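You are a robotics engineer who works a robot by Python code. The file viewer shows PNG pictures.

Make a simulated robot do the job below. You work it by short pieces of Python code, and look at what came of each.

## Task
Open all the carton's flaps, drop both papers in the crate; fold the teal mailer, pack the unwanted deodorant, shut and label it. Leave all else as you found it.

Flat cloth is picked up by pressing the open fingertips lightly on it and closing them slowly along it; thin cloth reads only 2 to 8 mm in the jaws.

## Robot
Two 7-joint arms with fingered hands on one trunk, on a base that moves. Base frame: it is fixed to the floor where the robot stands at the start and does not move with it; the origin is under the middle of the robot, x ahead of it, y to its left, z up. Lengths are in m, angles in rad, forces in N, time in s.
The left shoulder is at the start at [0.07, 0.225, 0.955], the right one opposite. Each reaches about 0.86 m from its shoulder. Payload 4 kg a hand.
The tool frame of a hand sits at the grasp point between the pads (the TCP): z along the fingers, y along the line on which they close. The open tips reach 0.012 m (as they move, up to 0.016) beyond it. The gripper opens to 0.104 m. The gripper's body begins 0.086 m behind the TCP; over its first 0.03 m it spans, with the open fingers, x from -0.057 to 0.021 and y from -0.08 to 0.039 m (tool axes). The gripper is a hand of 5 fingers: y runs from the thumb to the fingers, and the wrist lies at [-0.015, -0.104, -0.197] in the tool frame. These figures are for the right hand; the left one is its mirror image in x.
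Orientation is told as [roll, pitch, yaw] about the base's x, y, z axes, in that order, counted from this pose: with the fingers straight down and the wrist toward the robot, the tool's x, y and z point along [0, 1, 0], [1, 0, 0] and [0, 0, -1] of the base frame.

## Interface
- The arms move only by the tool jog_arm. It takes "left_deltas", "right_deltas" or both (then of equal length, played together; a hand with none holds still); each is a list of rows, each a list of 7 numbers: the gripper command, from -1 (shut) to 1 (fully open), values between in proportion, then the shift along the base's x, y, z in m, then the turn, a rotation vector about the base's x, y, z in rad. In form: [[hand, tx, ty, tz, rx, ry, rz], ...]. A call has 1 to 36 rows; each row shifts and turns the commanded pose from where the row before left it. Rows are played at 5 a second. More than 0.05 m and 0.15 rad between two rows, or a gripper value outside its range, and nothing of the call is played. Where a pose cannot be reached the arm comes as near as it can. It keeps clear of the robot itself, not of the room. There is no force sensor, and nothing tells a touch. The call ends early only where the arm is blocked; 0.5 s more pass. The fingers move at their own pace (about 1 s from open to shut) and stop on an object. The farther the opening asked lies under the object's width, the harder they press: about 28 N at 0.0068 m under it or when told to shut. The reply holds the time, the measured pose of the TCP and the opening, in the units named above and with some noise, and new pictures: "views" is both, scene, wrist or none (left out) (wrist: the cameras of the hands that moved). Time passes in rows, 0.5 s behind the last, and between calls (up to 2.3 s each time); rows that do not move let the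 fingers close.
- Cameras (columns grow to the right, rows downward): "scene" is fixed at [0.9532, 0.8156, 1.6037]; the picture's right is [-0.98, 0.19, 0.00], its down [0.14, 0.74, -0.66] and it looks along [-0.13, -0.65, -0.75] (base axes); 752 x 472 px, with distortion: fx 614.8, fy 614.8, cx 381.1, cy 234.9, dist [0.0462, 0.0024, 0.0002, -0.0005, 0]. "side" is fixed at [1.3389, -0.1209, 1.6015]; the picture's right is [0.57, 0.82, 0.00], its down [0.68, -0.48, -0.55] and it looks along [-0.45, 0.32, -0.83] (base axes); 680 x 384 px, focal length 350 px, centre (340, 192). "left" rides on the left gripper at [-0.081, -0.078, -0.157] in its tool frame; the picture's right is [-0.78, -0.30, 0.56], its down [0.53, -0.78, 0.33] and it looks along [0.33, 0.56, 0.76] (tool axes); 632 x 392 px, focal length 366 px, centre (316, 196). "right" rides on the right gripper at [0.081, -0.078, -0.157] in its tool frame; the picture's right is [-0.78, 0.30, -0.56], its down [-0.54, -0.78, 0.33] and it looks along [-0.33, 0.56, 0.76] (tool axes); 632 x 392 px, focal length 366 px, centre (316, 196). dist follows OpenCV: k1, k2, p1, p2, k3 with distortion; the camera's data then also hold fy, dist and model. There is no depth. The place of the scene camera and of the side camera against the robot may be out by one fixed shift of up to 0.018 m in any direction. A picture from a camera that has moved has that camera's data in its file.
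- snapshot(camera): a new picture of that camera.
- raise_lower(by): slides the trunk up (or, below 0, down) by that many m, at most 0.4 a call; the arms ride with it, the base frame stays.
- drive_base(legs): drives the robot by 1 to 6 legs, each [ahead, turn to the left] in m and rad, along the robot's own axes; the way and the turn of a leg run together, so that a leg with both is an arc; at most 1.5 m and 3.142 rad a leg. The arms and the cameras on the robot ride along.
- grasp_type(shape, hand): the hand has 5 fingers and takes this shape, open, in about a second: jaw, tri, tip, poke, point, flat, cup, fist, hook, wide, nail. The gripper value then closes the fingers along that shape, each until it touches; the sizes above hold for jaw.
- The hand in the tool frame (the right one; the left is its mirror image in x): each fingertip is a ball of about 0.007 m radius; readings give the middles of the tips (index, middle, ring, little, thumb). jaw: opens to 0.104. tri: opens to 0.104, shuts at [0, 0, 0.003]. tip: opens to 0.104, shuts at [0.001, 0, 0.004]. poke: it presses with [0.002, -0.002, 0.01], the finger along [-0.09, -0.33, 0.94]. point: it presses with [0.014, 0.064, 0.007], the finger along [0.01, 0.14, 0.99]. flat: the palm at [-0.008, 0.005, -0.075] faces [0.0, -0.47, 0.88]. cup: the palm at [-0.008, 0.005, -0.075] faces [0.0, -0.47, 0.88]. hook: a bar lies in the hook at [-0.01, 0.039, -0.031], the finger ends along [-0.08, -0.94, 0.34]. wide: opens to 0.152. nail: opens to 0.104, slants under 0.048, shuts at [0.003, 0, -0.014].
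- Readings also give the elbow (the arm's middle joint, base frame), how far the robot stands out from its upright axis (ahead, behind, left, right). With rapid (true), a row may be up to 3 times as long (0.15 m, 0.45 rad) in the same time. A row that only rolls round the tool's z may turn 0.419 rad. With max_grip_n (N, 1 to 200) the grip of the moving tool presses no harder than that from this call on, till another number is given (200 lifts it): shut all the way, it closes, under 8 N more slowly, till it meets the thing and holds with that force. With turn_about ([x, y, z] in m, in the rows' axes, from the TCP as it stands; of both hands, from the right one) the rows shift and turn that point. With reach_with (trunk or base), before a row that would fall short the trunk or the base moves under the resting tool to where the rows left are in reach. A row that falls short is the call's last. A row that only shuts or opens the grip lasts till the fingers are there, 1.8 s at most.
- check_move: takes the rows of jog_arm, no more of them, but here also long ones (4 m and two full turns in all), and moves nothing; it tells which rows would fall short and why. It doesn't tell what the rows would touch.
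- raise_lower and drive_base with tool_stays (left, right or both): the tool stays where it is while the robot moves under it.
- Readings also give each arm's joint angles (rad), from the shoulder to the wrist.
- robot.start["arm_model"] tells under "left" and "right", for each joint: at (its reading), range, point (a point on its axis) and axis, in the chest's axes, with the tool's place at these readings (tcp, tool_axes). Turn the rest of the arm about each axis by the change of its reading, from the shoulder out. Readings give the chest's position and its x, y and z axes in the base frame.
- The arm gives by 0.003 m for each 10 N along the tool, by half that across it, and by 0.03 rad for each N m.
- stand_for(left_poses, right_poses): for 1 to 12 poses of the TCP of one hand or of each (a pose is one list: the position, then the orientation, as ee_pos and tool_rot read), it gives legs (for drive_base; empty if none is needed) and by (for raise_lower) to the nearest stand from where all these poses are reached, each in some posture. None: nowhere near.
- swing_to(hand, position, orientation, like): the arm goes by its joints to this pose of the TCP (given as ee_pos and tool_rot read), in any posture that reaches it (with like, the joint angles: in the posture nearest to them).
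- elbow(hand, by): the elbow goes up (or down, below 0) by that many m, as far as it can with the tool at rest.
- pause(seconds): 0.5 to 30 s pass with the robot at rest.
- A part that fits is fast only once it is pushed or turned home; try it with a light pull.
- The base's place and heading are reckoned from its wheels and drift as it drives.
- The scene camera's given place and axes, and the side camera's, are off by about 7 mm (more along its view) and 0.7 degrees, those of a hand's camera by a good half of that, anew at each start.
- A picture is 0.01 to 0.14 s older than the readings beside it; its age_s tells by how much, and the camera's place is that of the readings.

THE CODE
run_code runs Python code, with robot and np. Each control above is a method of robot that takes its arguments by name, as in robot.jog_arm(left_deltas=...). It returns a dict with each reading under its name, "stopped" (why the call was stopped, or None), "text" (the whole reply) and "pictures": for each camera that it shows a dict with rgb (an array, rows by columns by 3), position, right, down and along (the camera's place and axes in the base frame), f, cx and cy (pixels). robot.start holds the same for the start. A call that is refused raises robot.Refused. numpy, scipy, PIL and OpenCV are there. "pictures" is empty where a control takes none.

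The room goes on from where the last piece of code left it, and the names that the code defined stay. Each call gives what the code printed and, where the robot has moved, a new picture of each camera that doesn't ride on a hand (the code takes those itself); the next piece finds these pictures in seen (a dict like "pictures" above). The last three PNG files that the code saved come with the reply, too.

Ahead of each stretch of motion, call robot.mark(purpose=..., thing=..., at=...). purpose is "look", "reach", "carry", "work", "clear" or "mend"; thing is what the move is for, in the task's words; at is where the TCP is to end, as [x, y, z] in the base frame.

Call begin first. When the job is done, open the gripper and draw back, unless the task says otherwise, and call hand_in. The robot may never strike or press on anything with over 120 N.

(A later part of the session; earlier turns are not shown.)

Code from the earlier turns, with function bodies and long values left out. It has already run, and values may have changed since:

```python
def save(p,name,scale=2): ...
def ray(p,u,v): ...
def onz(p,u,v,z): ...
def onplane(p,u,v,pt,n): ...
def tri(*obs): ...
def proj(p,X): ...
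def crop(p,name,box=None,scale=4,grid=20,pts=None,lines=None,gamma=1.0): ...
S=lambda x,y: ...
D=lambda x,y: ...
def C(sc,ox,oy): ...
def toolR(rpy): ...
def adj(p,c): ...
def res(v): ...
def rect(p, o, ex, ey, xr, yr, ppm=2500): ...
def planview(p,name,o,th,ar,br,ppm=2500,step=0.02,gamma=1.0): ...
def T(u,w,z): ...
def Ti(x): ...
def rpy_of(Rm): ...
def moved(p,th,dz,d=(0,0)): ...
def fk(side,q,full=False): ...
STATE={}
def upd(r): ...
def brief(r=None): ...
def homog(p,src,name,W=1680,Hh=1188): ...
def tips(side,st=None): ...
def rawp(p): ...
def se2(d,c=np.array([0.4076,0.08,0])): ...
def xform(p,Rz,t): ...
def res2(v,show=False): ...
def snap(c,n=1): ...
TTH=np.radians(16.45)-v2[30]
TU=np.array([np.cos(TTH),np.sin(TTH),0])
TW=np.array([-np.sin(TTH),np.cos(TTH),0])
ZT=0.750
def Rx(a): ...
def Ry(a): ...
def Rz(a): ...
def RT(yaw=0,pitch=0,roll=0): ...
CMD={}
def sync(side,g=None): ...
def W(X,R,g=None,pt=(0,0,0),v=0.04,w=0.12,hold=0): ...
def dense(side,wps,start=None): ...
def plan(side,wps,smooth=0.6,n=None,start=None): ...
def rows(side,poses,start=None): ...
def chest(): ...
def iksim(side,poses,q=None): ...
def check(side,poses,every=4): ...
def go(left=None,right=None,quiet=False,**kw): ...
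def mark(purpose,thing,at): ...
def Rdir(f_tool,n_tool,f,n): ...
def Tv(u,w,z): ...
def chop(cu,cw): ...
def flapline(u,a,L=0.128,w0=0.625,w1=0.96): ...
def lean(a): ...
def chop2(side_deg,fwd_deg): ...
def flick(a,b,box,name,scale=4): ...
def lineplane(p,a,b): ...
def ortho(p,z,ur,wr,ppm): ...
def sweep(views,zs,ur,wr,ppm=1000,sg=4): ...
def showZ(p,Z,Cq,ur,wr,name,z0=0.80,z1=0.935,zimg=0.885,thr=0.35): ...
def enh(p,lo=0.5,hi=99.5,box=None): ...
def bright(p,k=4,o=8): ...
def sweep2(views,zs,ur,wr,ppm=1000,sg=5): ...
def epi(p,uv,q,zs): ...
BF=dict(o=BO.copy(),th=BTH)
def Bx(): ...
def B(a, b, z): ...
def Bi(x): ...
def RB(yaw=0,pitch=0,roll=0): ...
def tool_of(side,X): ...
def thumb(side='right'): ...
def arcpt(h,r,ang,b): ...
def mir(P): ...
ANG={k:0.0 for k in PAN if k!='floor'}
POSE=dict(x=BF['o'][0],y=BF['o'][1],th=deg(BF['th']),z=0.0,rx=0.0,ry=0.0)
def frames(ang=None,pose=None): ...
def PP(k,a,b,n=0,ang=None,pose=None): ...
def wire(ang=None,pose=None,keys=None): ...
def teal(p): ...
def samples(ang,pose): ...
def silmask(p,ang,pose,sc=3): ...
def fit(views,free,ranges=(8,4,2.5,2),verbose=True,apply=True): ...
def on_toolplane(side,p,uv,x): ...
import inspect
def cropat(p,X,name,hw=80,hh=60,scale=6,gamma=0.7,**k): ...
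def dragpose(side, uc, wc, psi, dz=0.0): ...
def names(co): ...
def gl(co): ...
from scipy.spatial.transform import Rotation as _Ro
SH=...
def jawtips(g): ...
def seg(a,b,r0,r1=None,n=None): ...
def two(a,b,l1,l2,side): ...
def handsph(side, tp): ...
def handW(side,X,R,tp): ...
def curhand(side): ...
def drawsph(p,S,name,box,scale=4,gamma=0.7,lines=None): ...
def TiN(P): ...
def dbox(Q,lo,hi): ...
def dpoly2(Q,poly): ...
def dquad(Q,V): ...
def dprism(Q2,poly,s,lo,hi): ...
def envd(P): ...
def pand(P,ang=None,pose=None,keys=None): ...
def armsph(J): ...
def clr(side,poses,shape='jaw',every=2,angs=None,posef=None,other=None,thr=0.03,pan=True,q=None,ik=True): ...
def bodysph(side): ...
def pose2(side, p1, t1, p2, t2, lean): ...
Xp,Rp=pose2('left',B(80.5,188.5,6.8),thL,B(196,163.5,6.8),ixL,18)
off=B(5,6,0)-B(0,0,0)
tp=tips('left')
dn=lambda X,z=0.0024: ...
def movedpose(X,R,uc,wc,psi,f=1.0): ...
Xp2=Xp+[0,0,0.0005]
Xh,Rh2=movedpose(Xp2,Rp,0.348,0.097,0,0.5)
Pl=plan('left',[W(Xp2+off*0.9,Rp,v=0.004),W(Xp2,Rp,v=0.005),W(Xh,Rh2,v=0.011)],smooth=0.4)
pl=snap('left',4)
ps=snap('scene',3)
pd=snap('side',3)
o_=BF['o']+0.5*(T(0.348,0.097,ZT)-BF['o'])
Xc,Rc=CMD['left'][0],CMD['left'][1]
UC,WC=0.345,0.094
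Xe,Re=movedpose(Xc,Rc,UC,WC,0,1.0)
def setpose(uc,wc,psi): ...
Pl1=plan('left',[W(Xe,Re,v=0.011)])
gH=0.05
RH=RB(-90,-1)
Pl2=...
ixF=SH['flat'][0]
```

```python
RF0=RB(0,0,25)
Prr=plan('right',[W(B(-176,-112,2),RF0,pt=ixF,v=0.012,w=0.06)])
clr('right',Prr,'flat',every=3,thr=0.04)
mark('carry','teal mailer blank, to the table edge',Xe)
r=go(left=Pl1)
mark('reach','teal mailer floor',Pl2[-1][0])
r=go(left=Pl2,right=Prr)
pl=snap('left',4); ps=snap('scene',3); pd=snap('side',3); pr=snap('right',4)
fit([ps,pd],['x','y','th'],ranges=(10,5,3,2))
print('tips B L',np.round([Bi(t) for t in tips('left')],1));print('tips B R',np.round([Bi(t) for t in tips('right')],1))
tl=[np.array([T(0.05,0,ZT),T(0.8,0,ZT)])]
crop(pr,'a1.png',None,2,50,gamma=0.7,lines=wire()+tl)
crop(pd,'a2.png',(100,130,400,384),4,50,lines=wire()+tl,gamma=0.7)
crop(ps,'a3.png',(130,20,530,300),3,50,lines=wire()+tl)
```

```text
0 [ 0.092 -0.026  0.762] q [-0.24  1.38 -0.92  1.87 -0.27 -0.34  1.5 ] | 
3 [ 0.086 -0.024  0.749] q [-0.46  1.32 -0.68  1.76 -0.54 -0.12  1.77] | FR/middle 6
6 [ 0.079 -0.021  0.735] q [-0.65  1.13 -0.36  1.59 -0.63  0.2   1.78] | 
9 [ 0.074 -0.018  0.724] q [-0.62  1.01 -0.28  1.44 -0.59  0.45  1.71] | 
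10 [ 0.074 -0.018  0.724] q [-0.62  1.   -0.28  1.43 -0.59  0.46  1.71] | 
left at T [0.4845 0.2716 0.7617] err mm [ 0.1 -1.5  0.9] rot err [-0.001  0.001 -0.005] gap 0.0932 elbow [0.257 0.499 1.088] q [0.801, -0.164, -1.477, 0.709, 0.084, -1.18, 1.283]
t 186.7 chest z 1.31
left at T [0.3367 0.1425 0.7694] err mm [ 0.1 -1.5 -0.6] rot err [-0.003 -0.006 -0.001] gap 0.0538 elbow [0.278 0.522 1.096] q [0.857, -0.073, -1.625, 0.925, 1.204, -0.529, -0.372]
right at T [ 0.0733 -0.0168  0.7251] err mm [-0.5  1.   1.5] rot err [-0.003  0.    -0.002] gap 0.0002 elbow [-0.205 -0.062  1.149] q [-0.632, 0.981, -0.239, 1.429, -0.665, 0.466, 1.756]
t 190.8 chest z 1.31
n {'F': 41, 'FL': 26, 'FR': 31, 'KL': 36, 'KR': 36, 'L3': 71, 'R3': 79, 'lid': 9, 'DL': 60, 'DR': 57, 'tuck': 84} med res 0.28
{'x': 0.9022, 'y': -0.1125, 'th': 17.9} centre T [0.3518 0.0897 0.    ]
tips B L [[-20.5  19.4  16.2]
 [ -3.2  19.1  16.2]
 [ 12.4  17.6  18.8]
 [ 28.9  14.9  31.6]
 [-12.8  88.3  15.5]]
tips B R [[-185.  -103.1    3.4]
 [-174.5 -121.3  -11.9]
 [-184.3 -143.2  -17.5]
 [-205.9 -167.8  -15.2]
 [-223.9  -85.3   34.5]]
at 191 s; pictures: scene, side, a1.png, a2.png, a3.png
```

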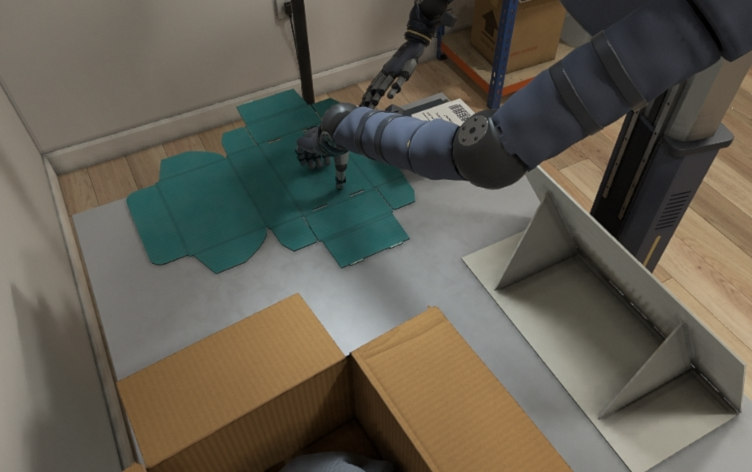

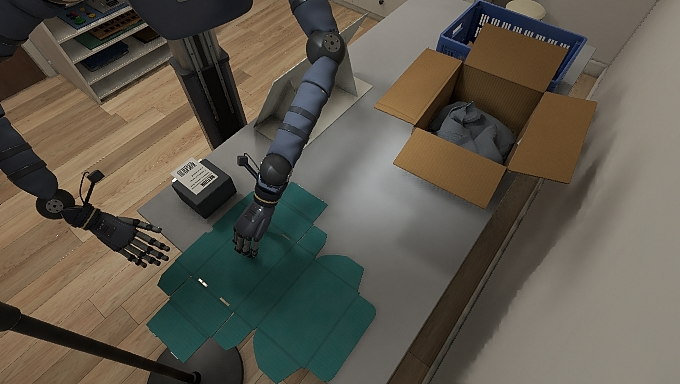

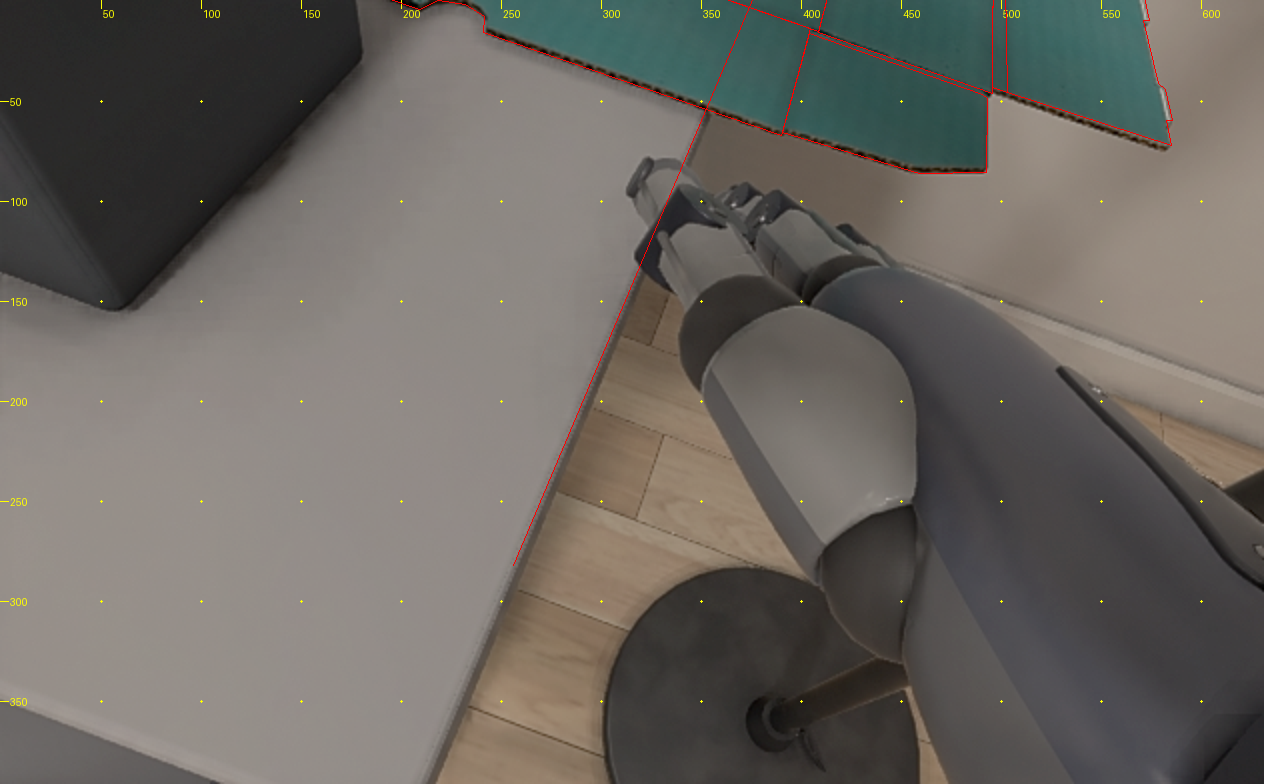

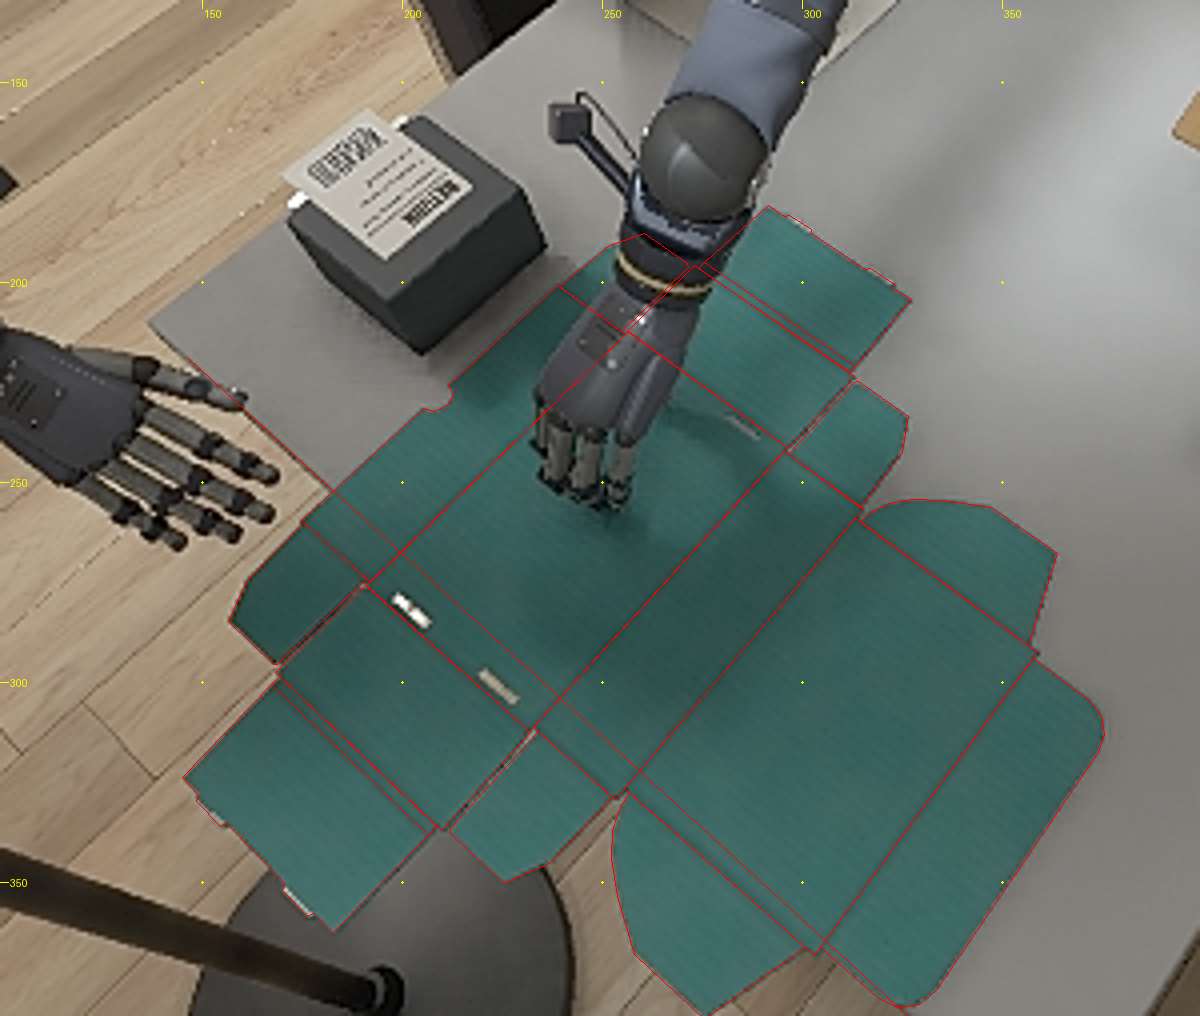

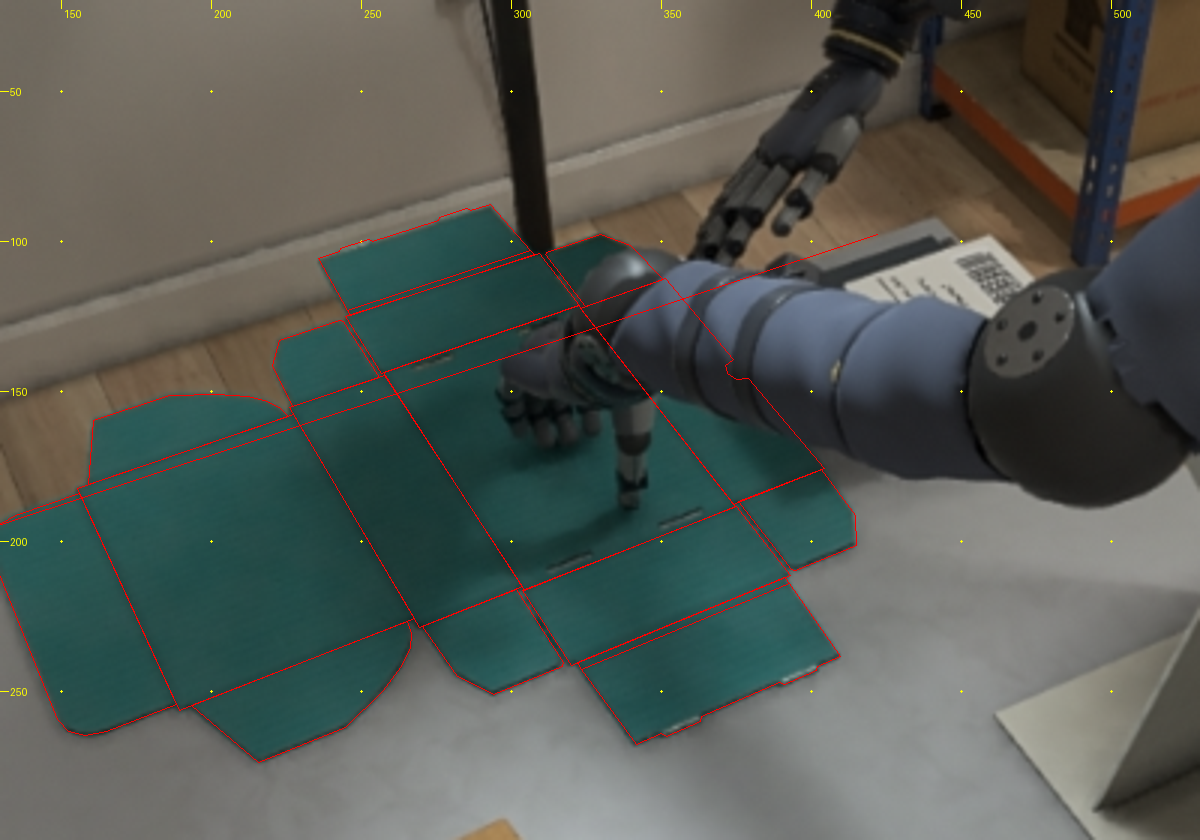

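```python
def touch(side,tp,R,pt,k,a,b,ang,keys=None,sgn=-1,gap=0.0,labels=None):
    # put tool point pt over panel point (a,b) on side sgn, as near as the hand's spheres allow
    S,L=handsph(side,tp)
    if labels is not None: m=np.isin(L,labels); S=S[m]; L=L[m]
    Sw=(S[:,:3]-pt)@R.T; P0_=PP(k,a,b,0,ang); n=PP(k,a,b,1000,ang)-P0_
    d=0.06
    for it in range(60):
        D=pand(P0_+sgn*d*n+Sw,ang,None,keys or [k]); dd=np.min(list(D.values()),0)-S[:,3]; m_=dd.min()-gap
        if m_<1e-4: break
        d-=m_*0.9
    return P0_+sgn*d*n,L[dd.argmin()],d
def A(**k): return {**ANG,**k}
fl=['index','middle','ring','little','indexP','middleP']
wps=[W(B(-172,-107,-19),RF0,pt=ixF,v=0.012)]
RF0=RB(0,0,25); angsF=[]
for th_,bb,pit,rl in [(-2,-107,0,25),(10,-107,0,25),(25,-105,0,23),(42,-92,3,18),(60,-76,8,12),(78,-68,13,8),(95,-66,17,6),(112,-66,20,6)]:
    Rr=RB(0,pit,rl); Xq,lb,d=touch('right',SH['flat'],Rr,ixF,'F',-124-(4 if th_>50 else 0),bb,A(F=th_),['F','FR'],labels=fl)
    print(th_,np.round(Bi(Xq),1),lb,round(d*1000,1))
    wps.append(W(Xq,Rr,pt=ixF,v=0.010 if th_>0 else 0.014,w=0.06))
Prr=plan('right',wps,smooth=0.5)
print(len(Prr)); clr('right',Prr,'flat',every=2,thr=0.03,pan=False,other=bodysph('left'))
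sync('left',gH)
RH=RB(-90,-1)
Pl=plan('left',[W(B(-8,52,15),RH,v=0.005),W(B(-8,52,8.5),RH,v=0.004)])
print(len(Pl))
S,L=handW('left',B(-8,52,13.5),RH,jawtips(gH))
for a_ in (112,120): d=pand(S[:,:3],A(F=a_),None,['F','FL'])['F']-S[:,3]; print(a_,L[d.argmin()],d.min())
for a_ in (95,100,105,112): D=pand(S[:,:3],A(K=a_),None,['K','lid','DL','tuck']); print(a_,{k:(L[(d-S[:,3]).argmin()],round((d-S[:,3]).min()*1000)) for k,d in D.items()})
```

```text
-2 [-123.2 -107.   -22.2] index 21.7
10 [-126.  -107.    -5.9] index 16.0
25 [-123.9 -105.    12.6] index 10.8
42 [-116.7  -92.    28.5] index 8.3
60 [-109.8  -76.    42.9] middle 10.2
78 [-99.2 -68.   51.1] middle 14.2
95 [-86.4 -66.   56.5] middle 17.2
112 [-71.9 -66.   58.6] middle 19.5
21
0 [ 0.075 -0.018  0.722] q [-0.62  0.98 -0.24  1.42 -0.67  0.47  1.75] | 
2 [ 0.086 -0.02   0.705] q [-0.52  0.94 -0.3   1.34 -0.7   0.5   1.76] | table/thumb 8
4 [ 0.111 -0.021  0.701] q [-0.42  0.94 -0.38  1.3  -0.73  0.5   1.81] | table/thumb 4
6 [ 0.133 -0.022  0.702] q [-0.33  0.95 -0.44  1.29 -0.77  0.49  1.87] | table/thumb 5
8 [ 0.133 -0.021  0.72 ] q [-0.38  1.01 -0.43  1.38 -0.76  0.45  1.91] | 
10 [ 0.136 -0.018  0.739] q [-0.4   1.1  -0.47  1.51 -0.78  0.32  1.99] | 
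12 [ 0.141 -0.008  0.758] q [-0.18  1.28 -0.84  1.67 -0.91  0.08  2.26] | 
14 [0.145 0.002 0.778] q [ 0.78  1.37 -1.92  1.82 -0.28 -0.17  1.81] | 
16 [0.156 0.009 0.796] q [ 1.23  1.32 -2.33  1.92  0.2  -0.31  1.43] | 
18 [0.173 0.011 0.811] q [ 1.47  1.22 -2.52  1.93  0.52 -0.39  1.24] | 
20 [0.183 0.011 0.816] q [ 1.51  1.19 -2.53  1.92  0.67 -0.41  1.14] | 
6
112 thumbP 0.01682346318834016
120 thumbP 0.01047281312886632
95 {'K': (np.str_('littleP'), 21), 'lid': (np.str_('palm'), 15), 'DL': (np.str_('wrist'), 12), 'tuck': (np.str_('wrist'), 32)}
100 {'K': (np.str_('littleP'), 15), 'lid': (np.str_('palm'), 8), 'DL': (np.str_('wrist'), -5), 'tuck': (np.str_('wrist'), 20)}
105 {'K': (np.str_('littleP'), 10), 'lid': (np.str_('wrist'), -5), 'DL': (np.str_('wrist'), -22), 'tuck': (np.str_('wrist'), 12)}
112 {'K': (np.str_('littleP'), 2), 'lid': (np.str_('wrist'), -22), 'DL': (np.str_('wrist'), -35), 'tuck': (np.str_('wrist'), 9)}
at 191 s; pictures: none, as the robot has not moved
```

```python
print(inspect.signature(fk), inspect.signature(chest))
qn=np.array(STATE['right_joint angles']); o1=fk('right',qn); print([np.shape(x) for x in o1]); print(o1[0], chest())
from scipy.optimize import least_squares
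def qfor(side,X,R,ez,q0):
    # joint angles for pose (X,R) with the elbow at height ez, continued from q0
    q=np.array(q0,float)
    J=iksim(side,[(X,R,1)],q)[0]; q=J[0].copy()
    for it in range(60):
        z=J[1][3][2]
        if abs(z-ez)<0.002: break
        # null-space step
        f0=fk(side,q); Jm=np.zeros((6,7)); dz=np.zeros(7)
        for i in range(7):
            d=q.copy(); d[i]+=1e-5; f1=fk(side,d)
            Jm[:3,i]=(f1[0]-f0[0])/1e-5; Jm[3:,i]=_Ro.from_matrix(f1[1]@f0[1].T).as_rotvec()/1e-5; dz[i]=(f1[2][3][2]-f0[2][3][2])/1e-5
        nv=np.linalg.svd(Jm)[2][-1]; s=dz@nv
        q=q+nv*np.clip((ez-z)/s,-0.12,0.12)
        J=iksim(side,[(X,R,1)],q)[0]; q=J[0].copy()
    return q,J[1]
for ez in (1.08,1.03):
    q_,J_=qfor('right',CMD['right'][0],CMD['right'][1],ez,qn); print(ez,np.round(q_,2),np.round(Ti(J_[3]),3))
    clr('right',Prr,'flat',every=4,thr=0.03,pan=False,q=q_)
```

```text
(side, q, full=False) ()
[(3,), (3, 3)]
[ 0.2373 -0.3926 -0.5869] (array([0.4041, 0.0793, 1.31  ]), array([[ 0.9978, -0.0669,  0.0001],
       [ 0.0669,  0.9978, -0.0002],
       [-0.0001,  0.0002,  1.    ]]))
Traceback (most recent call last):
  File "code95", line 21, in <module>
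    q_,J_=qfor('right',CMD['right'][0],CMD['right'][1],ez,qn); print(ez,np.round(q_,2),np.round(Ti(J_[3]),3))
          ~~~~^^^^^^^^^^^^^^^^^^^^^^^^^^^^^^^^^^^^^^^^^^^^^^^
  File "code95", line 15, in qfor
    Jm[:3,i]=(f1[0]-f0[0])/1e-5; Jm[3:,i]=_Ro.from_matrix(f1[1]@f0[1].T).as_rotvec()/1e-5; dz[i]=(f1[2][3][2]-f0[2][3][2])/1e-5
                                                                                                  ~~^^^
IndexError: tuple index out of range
at 191 s; pictures: none, as the robot has not moved
```

```python
o1=fk('right',qn,True); print([np.shape(x) for x in o1])
def qfor(side,X,R,ez,q0):
    q=np.array(q0,float); cp,cR=chest()
    J=iksim(side,[(X,R,1)],q)[0]; q=J[0].copy()
    for it in range(60):
        z=J[1][3][2]
        if abs(z-ez)<0.002: break
        f0=fk(side,q,True); Jm=np.zeros((6,7)); dz=np.zeros(7)
        for i in range(7):
            d=q.copy(); d[i]+=1e-5; f1=fk(side,d,True)
            Jm[:3,i]=(f1[0]-f0[0])/1e-5; Jm[3:,i]=_Ro.from_matrix(f1[1]@f0[1].T).as_rotvec()/1e-5; dz[i]=(f1[2][3][2]-f0[2][3][2])/1e-5
        nv=np.linalg.svd(Jm)[2][-1]; s=dz@nv
        q=q+nv*np.clip((ez-z)/s,-0.12,0.12)
        J=iksim(side,[(X,R,1)],q)[0]; q=J[0].copy()
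    return q,J[1]
for ez in (1.08,1.03):
    q_,J_=qfor('right',CMD['right'][0],CMD['right'][1],ez,qn); print(ez,np.round(q_,2),np.round(Ti(J_[3]),3))
    clr('right',Prr,'flat',every=4,thr=0.03,pan=False,q=q_)
```

```text
[(3,), (3, 3), (7, 3), (7, 3)]
1.08 [-0.64  0.6   0.23  1.43 -1.39  0.82  2.1 ] [-0.235  0.027  1.082]
0 [ 0.075 -0.018  0.722] q [-0.63  0.6   0.23  1.42 -1.39  0.82  2.09] | 
4 [ 0.111 -0.021  0.701] q [-0.47  0.6   0.14  1.3  -1.43  0.82  2.09] | table/thumb 4
8 [ 0.133 -0.021  0.72 ] q [-0.46  0.64  0.12  1.38 -1.47  0.8   2.2 ] | 
12 [ 0.141 -0.008  0.758] q [-0.57  0.75  0.07  1.67 -1.78  0.67  2.62] | 
16 [0.156 0.009 0.796] q [-0.48  0.55  0.19  1.92 -2.34  1.1   2.92] | 
20 [0.183 0.011 0.816] q [-0.3   0.5   0.14  1.92 -2.48  1.37  2.99] | 
1.03 [-0.5   0.32  0.55  1.43 -1.75  1.15  2.1 ] [-0.209  0.102  1.03 ]
0 [ 0.075 -0.018  0.722] q [-0.5   0.32  0.55  1.42 -1.76  1.14  2.09] | 
4 [ 0.111 -0.021  0.701] q [-0.38  0.33  0.49  1.3  -1.79  1.12  2.08] | table/thumb 4
8 [ 0.133 -0.021  0.72 ] q [-0.36  0.35  0.47  1.38 -1.83  1.13  2.17] | 
12 [ 0.141 -0.008  0.758] q [-0.45  0.34  0.43  1.67 -2.05  1.1   2.42] | 
16 [0.156 0.009 0.796] q [-0.43  0.35  0.32  1.92 -2.42  1.25  2.75] | 
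20 [0.183 0.011 0.816] q [-0.28  0.39  0.22  1.92 -2.54  1.44  2.89] |
at 191 s; pictures: none, as the robot has not moved
```

```python
wps=[W(B(-172,-107,-18),RF0,pt=ixF,v=0.012)]
for th_,bb,pit,rl in [(0,-107,0,25),(10,-107,1,24),(25,-105,3,20),(42,-90,6,13),(60,-72,9,7),(78,-60,11,3),(95,-55,12,0),(112,-55,12,0)]:
    Rr=RB(0,pit,rl); Xq,lb,d=touch('right',SH['flat'],Rr,ixF,'F',-124-(2 if th_>50 else 0),bb,A(F=th_),['F','FR'],labels=fl)
    wps.append(W(Xq,Rr,pt=ixF,v=0.010 if th_>0 else 0.014,w=0.05))
    print(th_,np.round(Bi(Xq),1),lb,np.round(Bi(Xq+Rr@(SH['flat'][1]-ixF)),1))
Prr=plan('right',wps,smooth=0.5)
check('right',Prr,2); clr('right',Prr,'flat',every=3,thr=0.04,pan=False,other=bodysph('left'))
```

```text
0 [-124.  -107.   -19.6] index [-113.  -124.9  -34.9]
10 [-126.1 -107.    -6.5] index [-115.4 -125.2  -21.7]
25 [-124.4 -105.    11.5] index [-114.1 -124.2   -2.7]
42 [-116.7  -90.    28.5] index [-106.9 -110.7   16.2]
60 [-109.6  -72.    40.7] middle [-100.2  -93.8   30. ]
78 [-99.9 -60.   48.9] middle [-90.6 -82.3  39.4]
95 [-87.8 -55.   54.6] middle [-78.3 -77.7  46.2]
112 [-73.2 -55.   57. ] middle [-63.8 -77.7  48.5]
0 tcp [ 0.075 -0.018  0.722] elbow [-0.204 -0.061  1.146] wrist [-0.03  -0.115  0.894] q [-0.62  0.98 -0.24  1.42 -0.67  0.47  1.75] err 0.0000
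2 tcp [ 0.087 -0.022  0.706] elbow [-0.189 -0.058  1.128] wrist [-0.016 -0.121  0.878] q [-0.51  0.95 -0.31  1.33 -0.7   0.51  1.76] err 0.0000
4 tcp [ 0.112 -0.022  0.703] elbow [-0.172 -0.061  1.12 ] wrist [ 0.01  -0.121  0.875] q [-0.41  0.95 -0.38  1.3  -0.74  0.5   1.82] err 0.0000
6 tcp [ 0.133 -0.022  0.706] elbow [-0.158 -0.067  1.12 ] wrist [ 0.031 -0.12   0.88 ] q [-0.34  0.96 -0.45  1.31 -0.77  0.48  1.89] err 0.0000
8 tcp [ 0.132 -0.022  0.728] elbow [-0.158 -0.088  1.15 ] wrist [ 0.036 -0.112  0.908] q [-0.37  1.08 -0.5   1.45 -0.8   0.35  2.  ] err 0.0000
10 tcp [ 0.135 -0.018  0.747] elbow [-0.136 -0.114  1.188] wrist [ 0.046 -0.093  0.938] q [-0.25  1.23 -0.74  1.61 -0.91  0.14  2.22] err 0.0000
12 tcp [ 0.14  -0.008  0.763] elbow [-0.079 -0.138  1.232] wrist [ 0.058 -0.067  0.963] q [ 0.55  1.36 -1.7   1.75 -0.64 -0.13  2.13] err 0.0001
14 tcp [0.145 0.004 0.778] elbow [-0.056 -0.143  1.248] wrist [ 0.073 -0.038  0.985] q [ 0.94  1.34 -2.1   1.87 -0.2  -0.3   1.73] err 0.0001
16 tcp [0.155 0.015 0.791] elbow [-0.039 -0.144  1.253] wrist [ 0.091 -0.012  1.004] q [ 1.11  1.3  -2.23  1.96  0.02 -0.45  1.53] err 0.0000
18 tcp [0.172 0.019 0.8  ] elbow [-0.022 -0.143  1.255] wrist [0.111 0.003 1.015] q [ 1.18  1.26 -2.26  1.99  0.13 -0.55  1.44] err 0.0000
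20 tcp [0.181 0.019 0.802] elbow [-0.015 -0.142  1.255] wrist [0.12  0.003 1.016] q [ 1.2   1.24 -2.26  1.98  0.17 -0.55  1.42] err 0.0000
21 rows; every row is in reach
right fingertips at the last pose, as now bent (base frame): [[0.85, -0.188, 0.806], [0.865, -0.207, 0.799], [0.864, -0.23, 0.805], [0.854, -0.257, 0.821], [0.808, -0.171, 0.836]]
0 [ 0.075 -0.018  0.722] q [-0.62  0.98 -0.24  1.42 -0.67  0.47  1.75] | 
3 [ 0.098 -0.022  0.703] q [-0.46  0.94 -0.35  1.31 -0.72  0.51  1.78] | table/thumb 6
6 [ 0.133 -0.022  0.706] q [-0.34  0.96 -0.45  1.31 -0.77  0.48  1.89] | 
9 [ 0.133 -0.021  0.738] q [-0.35  1.15 -0.57  1.53 -0.84  0.25  2.09] | 
12 [ 0.14  -0.008  0.763] q [ 0.55  1.36 -1.7   1.75 -0.64 -0.13  2.13] | 
15 [0.15  0.01  0.785] q [ 1.04  1.32 -2.18  1.92 -0.08 -0.38  1.61] | 
18 [0.172 0.019 0.8  ] q [ 1.18  1.26 -2.26  1.99  0.13 -0.55  1.44] | 
20 [0.181 0.019 0.802] q [ 1.2   1.24 -2.26  1.98  0.17 -0.55  1.42] |
at 191 s; pictures: scene, side
```

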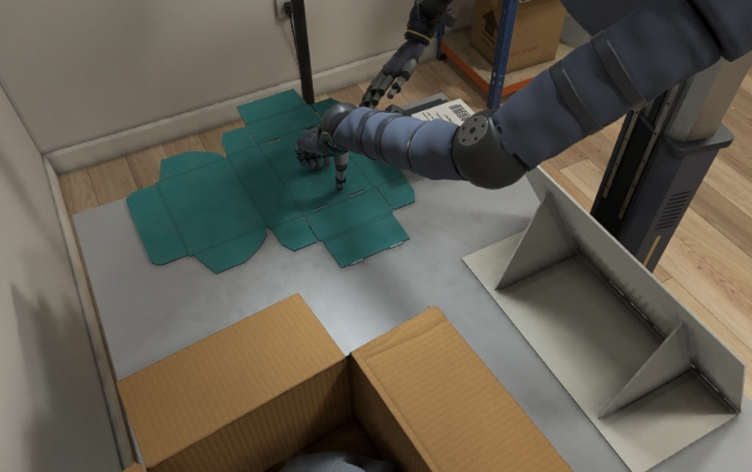

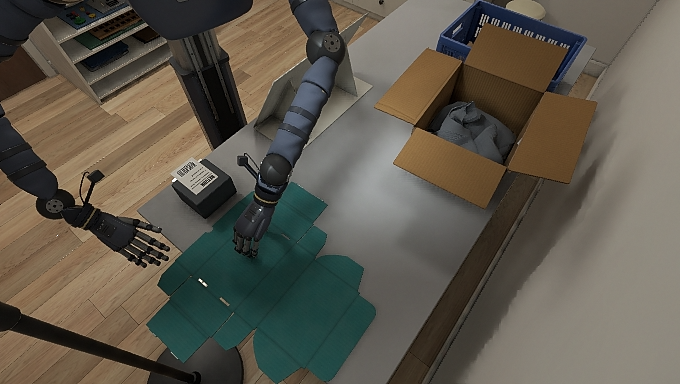

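```python
mark('work','teal mailer floor, hold down',Pl[-1][0])
r=go(left=Pl)
sync('right',1.0)
Prr=plan('right',wps,smooth=0.5)
mark('work','teal mailer front wall',Prr[-1][0])
r=go(right=Prr)
def look4(n=3):
    global ps,pd,pr,pl
    ps=snap('scene',n); pd=snap('side',n); pr=snap('right',n); pl=snap('left',n)
look4()
ANG['F']=110
crop(pr,'a1.png',None,2,50,gamma=0.7,lines=wire())
crop(pd,'a2.png',(100,130,400,384),4,50,lines=wire(),gamma=0.7)
crop(pl,'a3.png',None,2,50,gamma=0.7,lines=wire())
```

```text
left at T [0.3413 0.1412 0.7643] err mm [-1.2 -0.8  5.8] rot err [ 0.007  0.005 -0.007] gap 0.0558 elbow [0.276 0.513 1.098] q [0.85, -0.105, -1.609, 0.853, 1.248, -0.534, -0.424]
t 192.5 chest z 1.3115
right at T [0.1793 0.0191 0.8008] err mm [-1.7 -0.8 -0.8] rot err [-0.005  0.009 -0.008] gap 0.0002 elbow [-0.067 -0.135  1.219] q [0.503, 1.297, -1.44, 1.967, 0.382, -0.611, 1.023]
t 198.3 chest z 1.312
at 198 s; pictures: scene, side, a1.png, a2.png, a3.png
```

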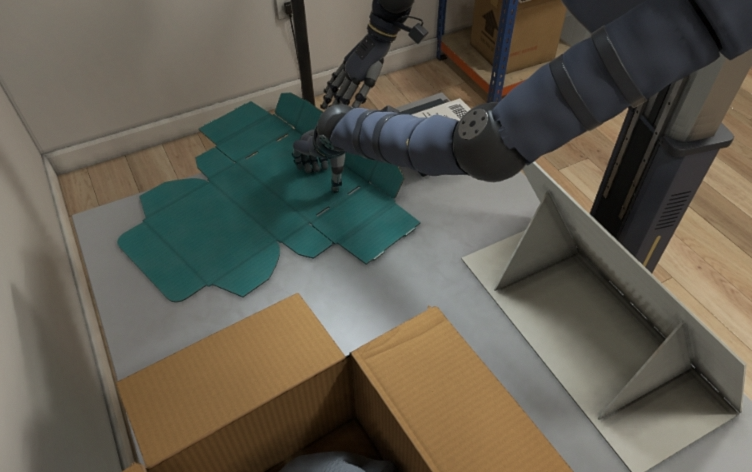

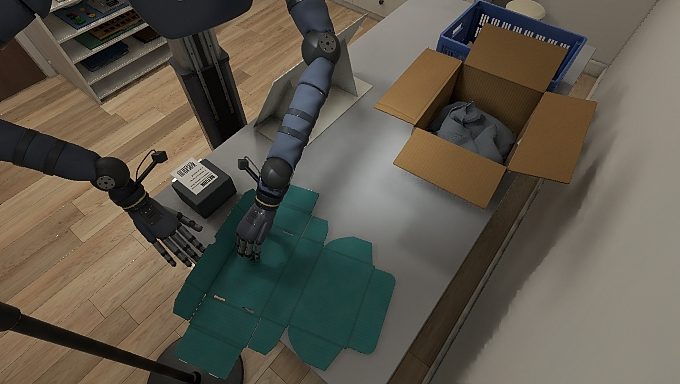

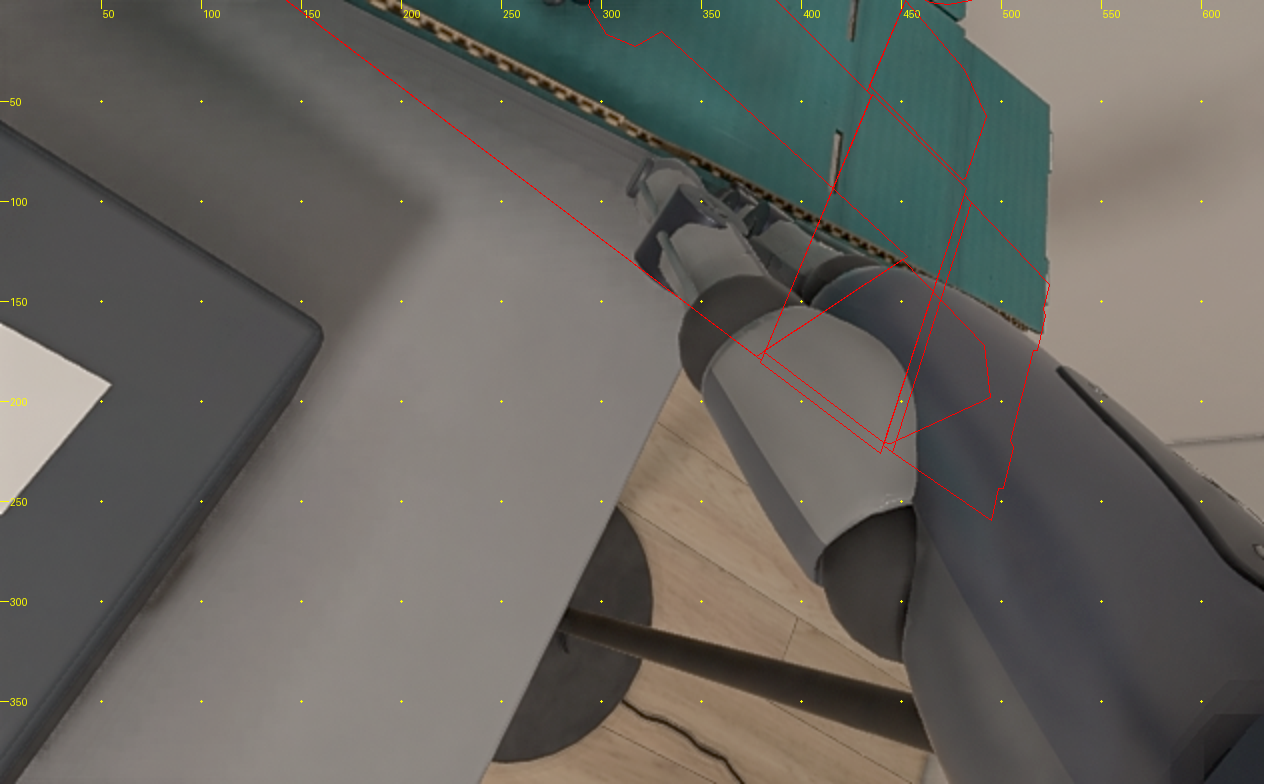

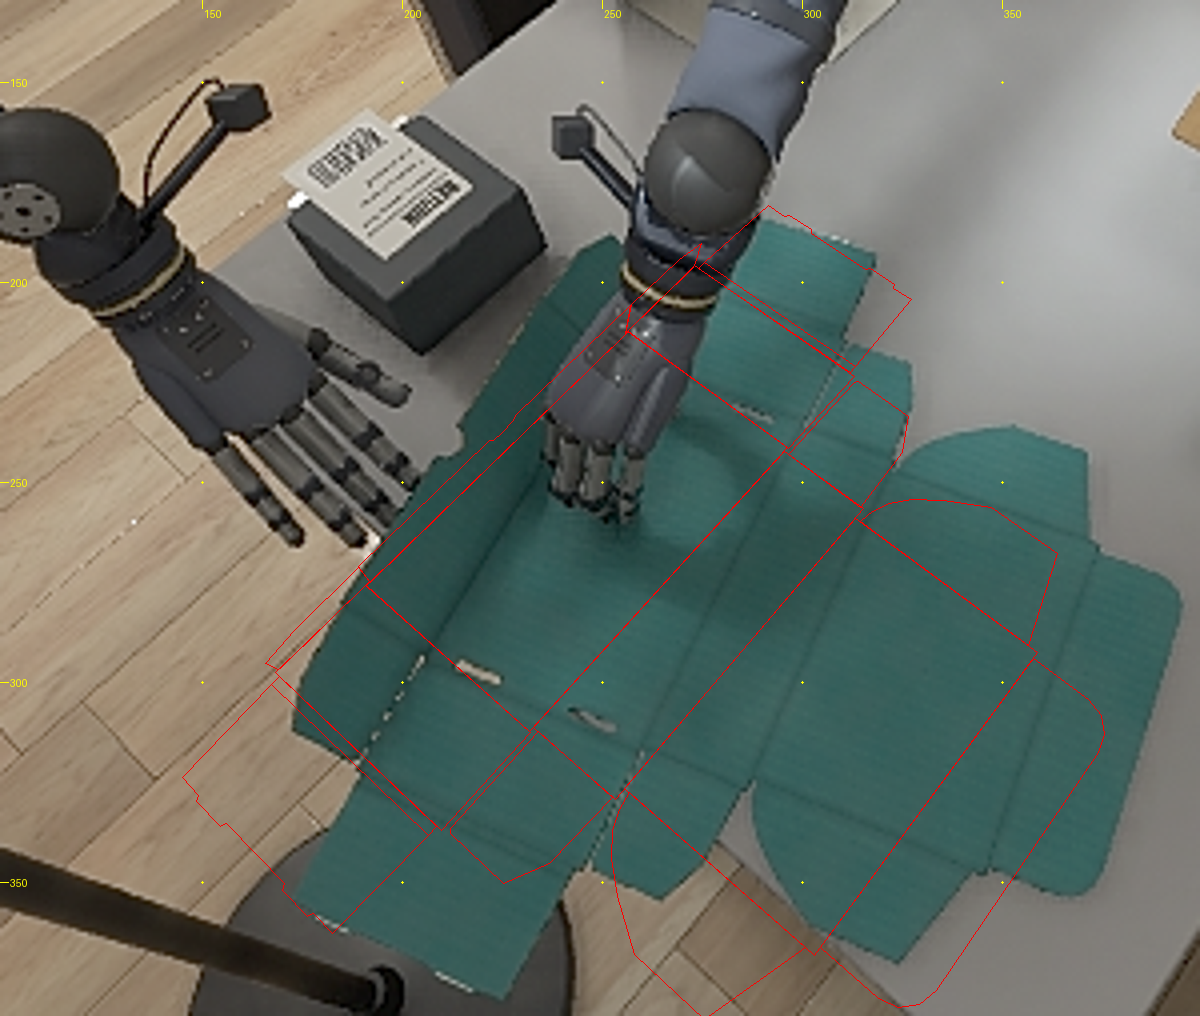

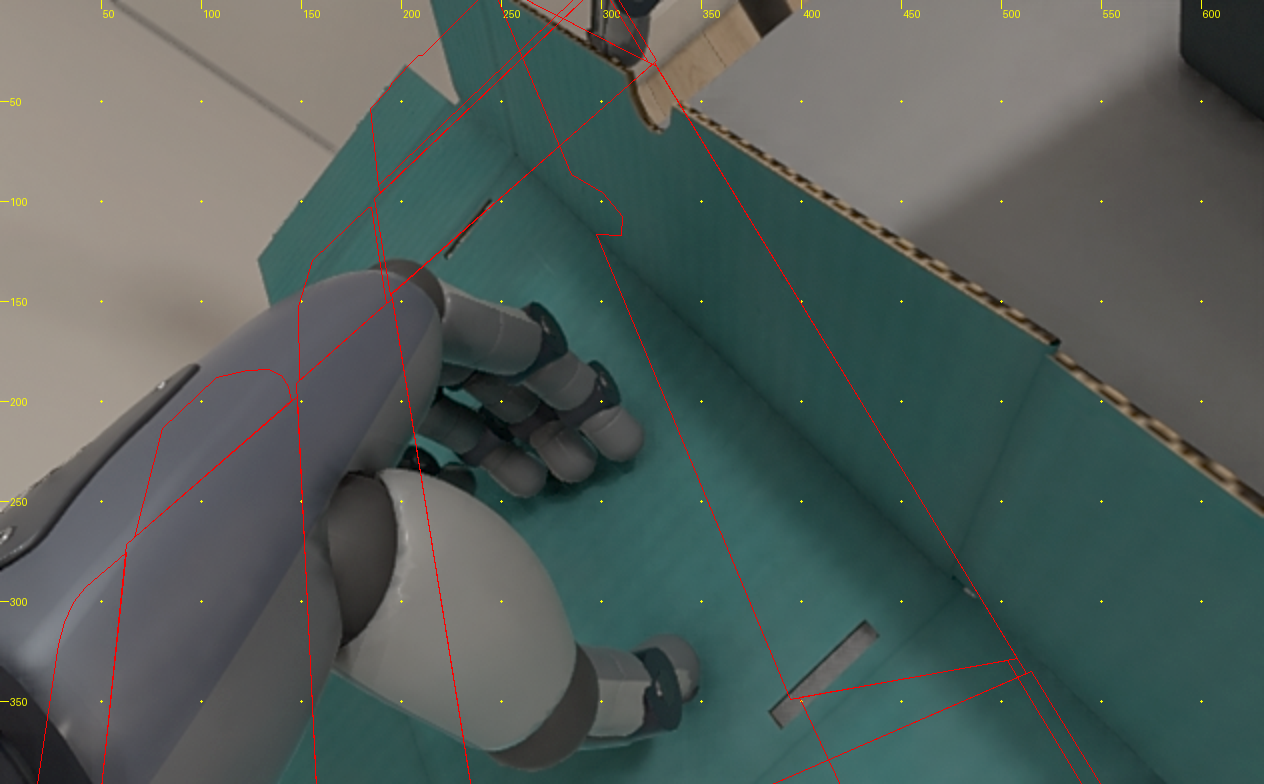

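```python
print(np.round([Ti(onz(pd,*H_,0.7524)) for H_ in [(100+476/4,130+673/4),(100+592/4,130+720/4),(100+750/4,130+412/4)]],4))
s1=onz(pd,100+476/4,130+673/4,0.7524); s2=onz(pd,100+592/4,130+720/4,0.7524); s3=onz(pd,100+750/4,130+412/4,0.7524)
c_=(s1+s3)/2; e_=s3-s1
th_=np.degrees(np.arctan2(e_[1],e_[0]))-np.degrees(np.arctan2(220,78))
print(th_,Ti(c_))
POSE.update(x=c_[0],y=c_[1],th=th_); ANG['F']=65
fit([ps,pd],['x','y','th','F'],ranges=(12,8,4,2))
fit([ps,pd,pl,pr],['x','y','th','F','FR','FL'],ranges=(6,4,2))
print('tips B L',np.round([Bi(t) for t in tips('left')],1));print('tips B R',np.round([Bi(t) for t in tips('right')],1))
crop(pr,'a1.png',None,2,50,gamma=0.7,lines=wire())
crop(pd,'a2.png',(130,160,430,384),4,50,lines=wire(),gamma=0.7)
crop(pl,'a3.png',None,2,50,gamma=0.7,lines=wire())
```

```text
[[ 0.3788 -0.0216  0.7524]
 [ 0.4545  0.0027  0.7524]
 [ 0.3881  0.2107  0.7524]]
33.920510547419255 [0.3834 0.0946 0.7524]
n {'F': 44, 'FL': 26, 'FR': 34, 'KL': 36, 'KR': 36, 'R1': 1, 'L3': 57, 'R3': 79, 'lid': 7, 'DL': 60, 'DR': 60, 'tuck': 86} med res 0.46
{'x': 0.9292, 'y': -0.0981, 'th': 33.5, 'F': 61.1} centre T [0.3817 0.0958 0.    ]
n {'F': 96, 'FL': 28, 'FR': 34, 'KL': 36, 'KR': 32, 'R1': 1, 'L3': 58, 'R3': 133, 'lid': 6, 'DL': 57, 'DR': 58, 'tuck': 76, 'floor': 22} med res 0.56
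{'x': 0.9311, 'y': -0.0979, 'th': 33.8, 'F': 56.3, 'FR': 1.2, 'FL': 1.9} centre T [0.3837 0.0955 0.    ]
tips B L [[-38.3  30.1  12.3]
 [-22.5  22.2  12.1]
 [ -8.6  13.9  14. ]
 [  6.6   6.8  26.7]
 [-14.3  83.8  13.1]]
tips B R [[-119.   -29.3   54.4]
 [-122.4  -53.2   42.2]
 [-131.2  -73.2   52.8]
 [-154.4  -89.    69.7]
 [-144.     7.3   84.1]]
at 198 s; pictures: a1.png, a2.png, a3.png
```

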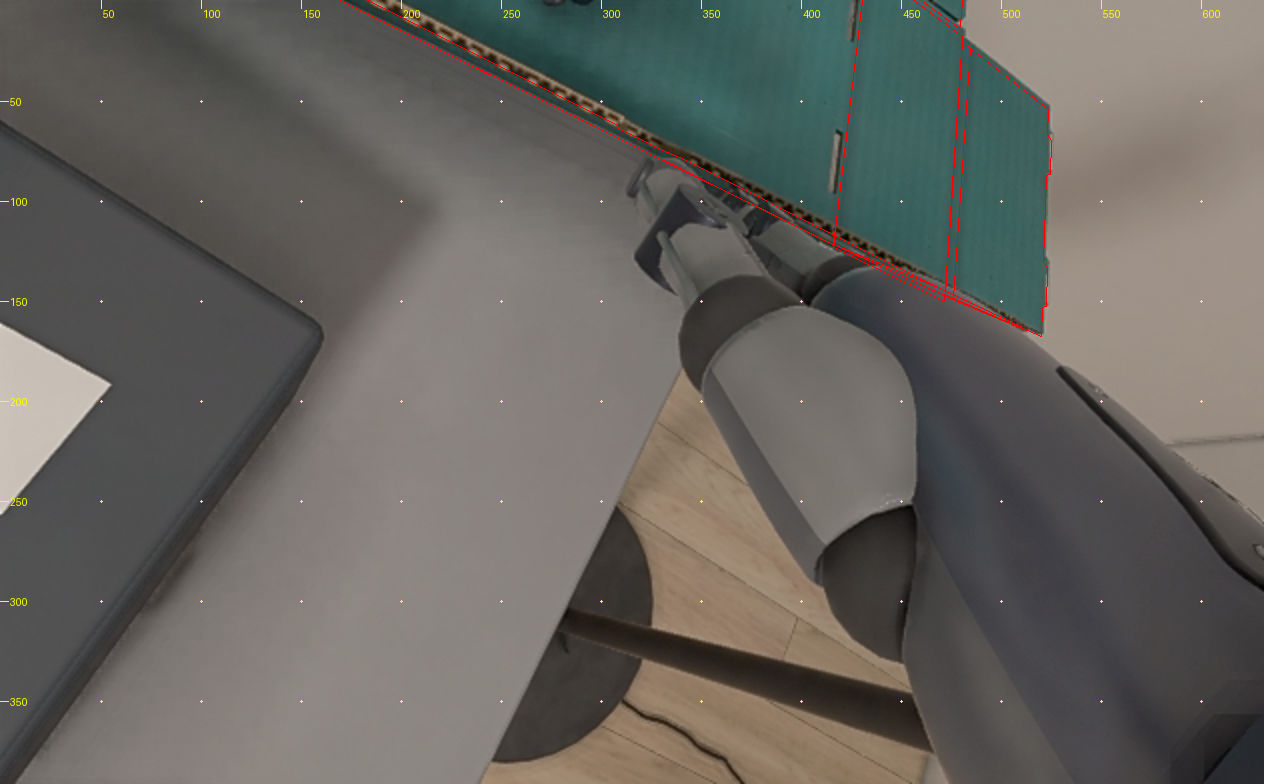

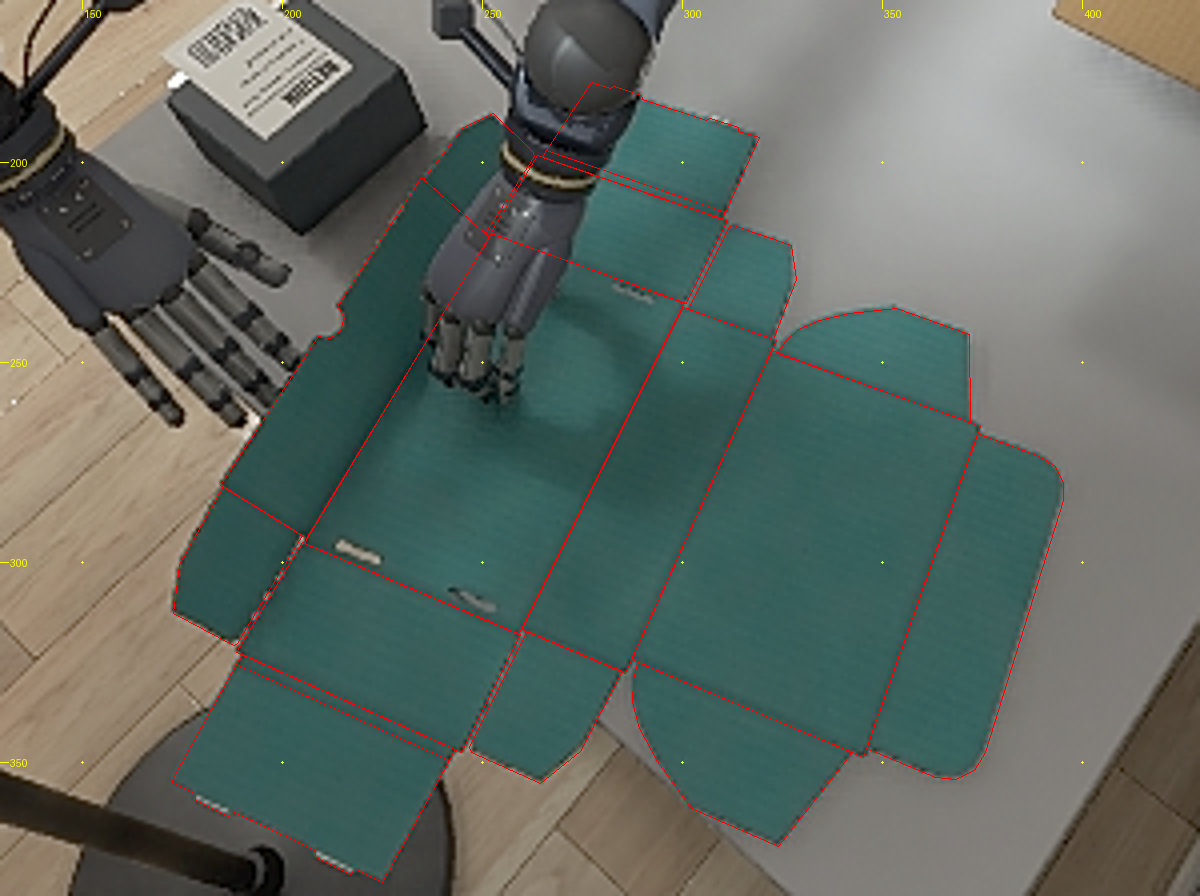

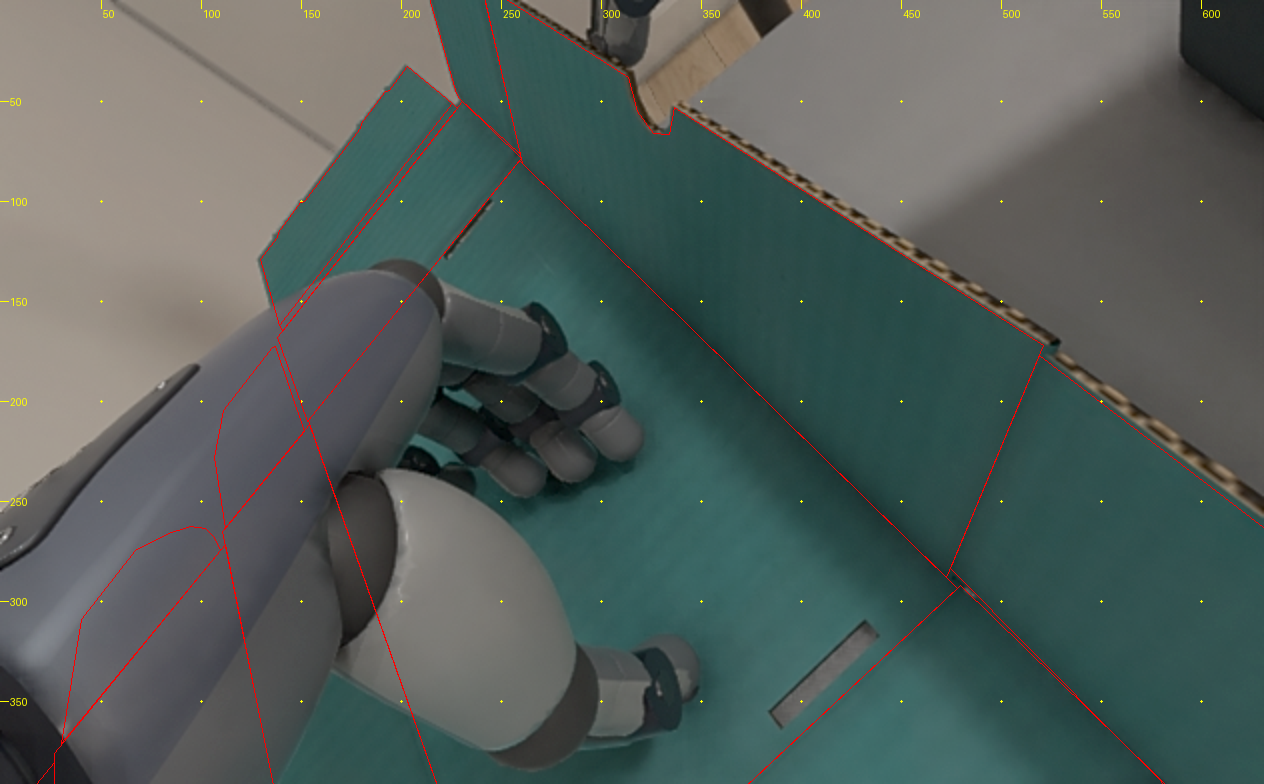

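```python
r=robot.snapshot(camera='side'); print(r['text'][:1500])
for s_ in ('left','right'):
    e_=np.array(STATE[s_+'_ee_pos'])-CMD[s_][0]; print(s_,'err T',np.round([e_@TU*1e3,e_@TW*1e3,e_[2]*1e3],1), STATE[s_+'_fingertips'])
print(np.round((np.array(STATE['right_fingertips'])-SH['flat'])*1000,1))
```

```text
taken
left err T [ 1.1 -0.8  6.9] [[-0.006, 0.0277, 0.0032], [0.0114, 0.0309, 0.0034], [0.0271, 0.0349, 0.0015], [0.0437, 0.0375, -0.0112], [0.002, -0.0306, 0.0022]]
right err T [-1.9 -0.3 -0.8] [[0.0123, 0.0962, -0.0252], [-0.0116, 0.1022, -0.014], [-0.0332, 0.0972, -0.0237], [-0.055, 0.0761, -0.0363], [0.0403, 0.0562, -0.0468]]
[[ 0.4  0.7  0.6]
 [-0.8 -4.3  5.5]
 [ 0.   0.   0. ]
 [ 0.   0.   0. ]
 [ 0.   0.   0. ]]
at 198 s; pictures: none, as the robot has not moved
```

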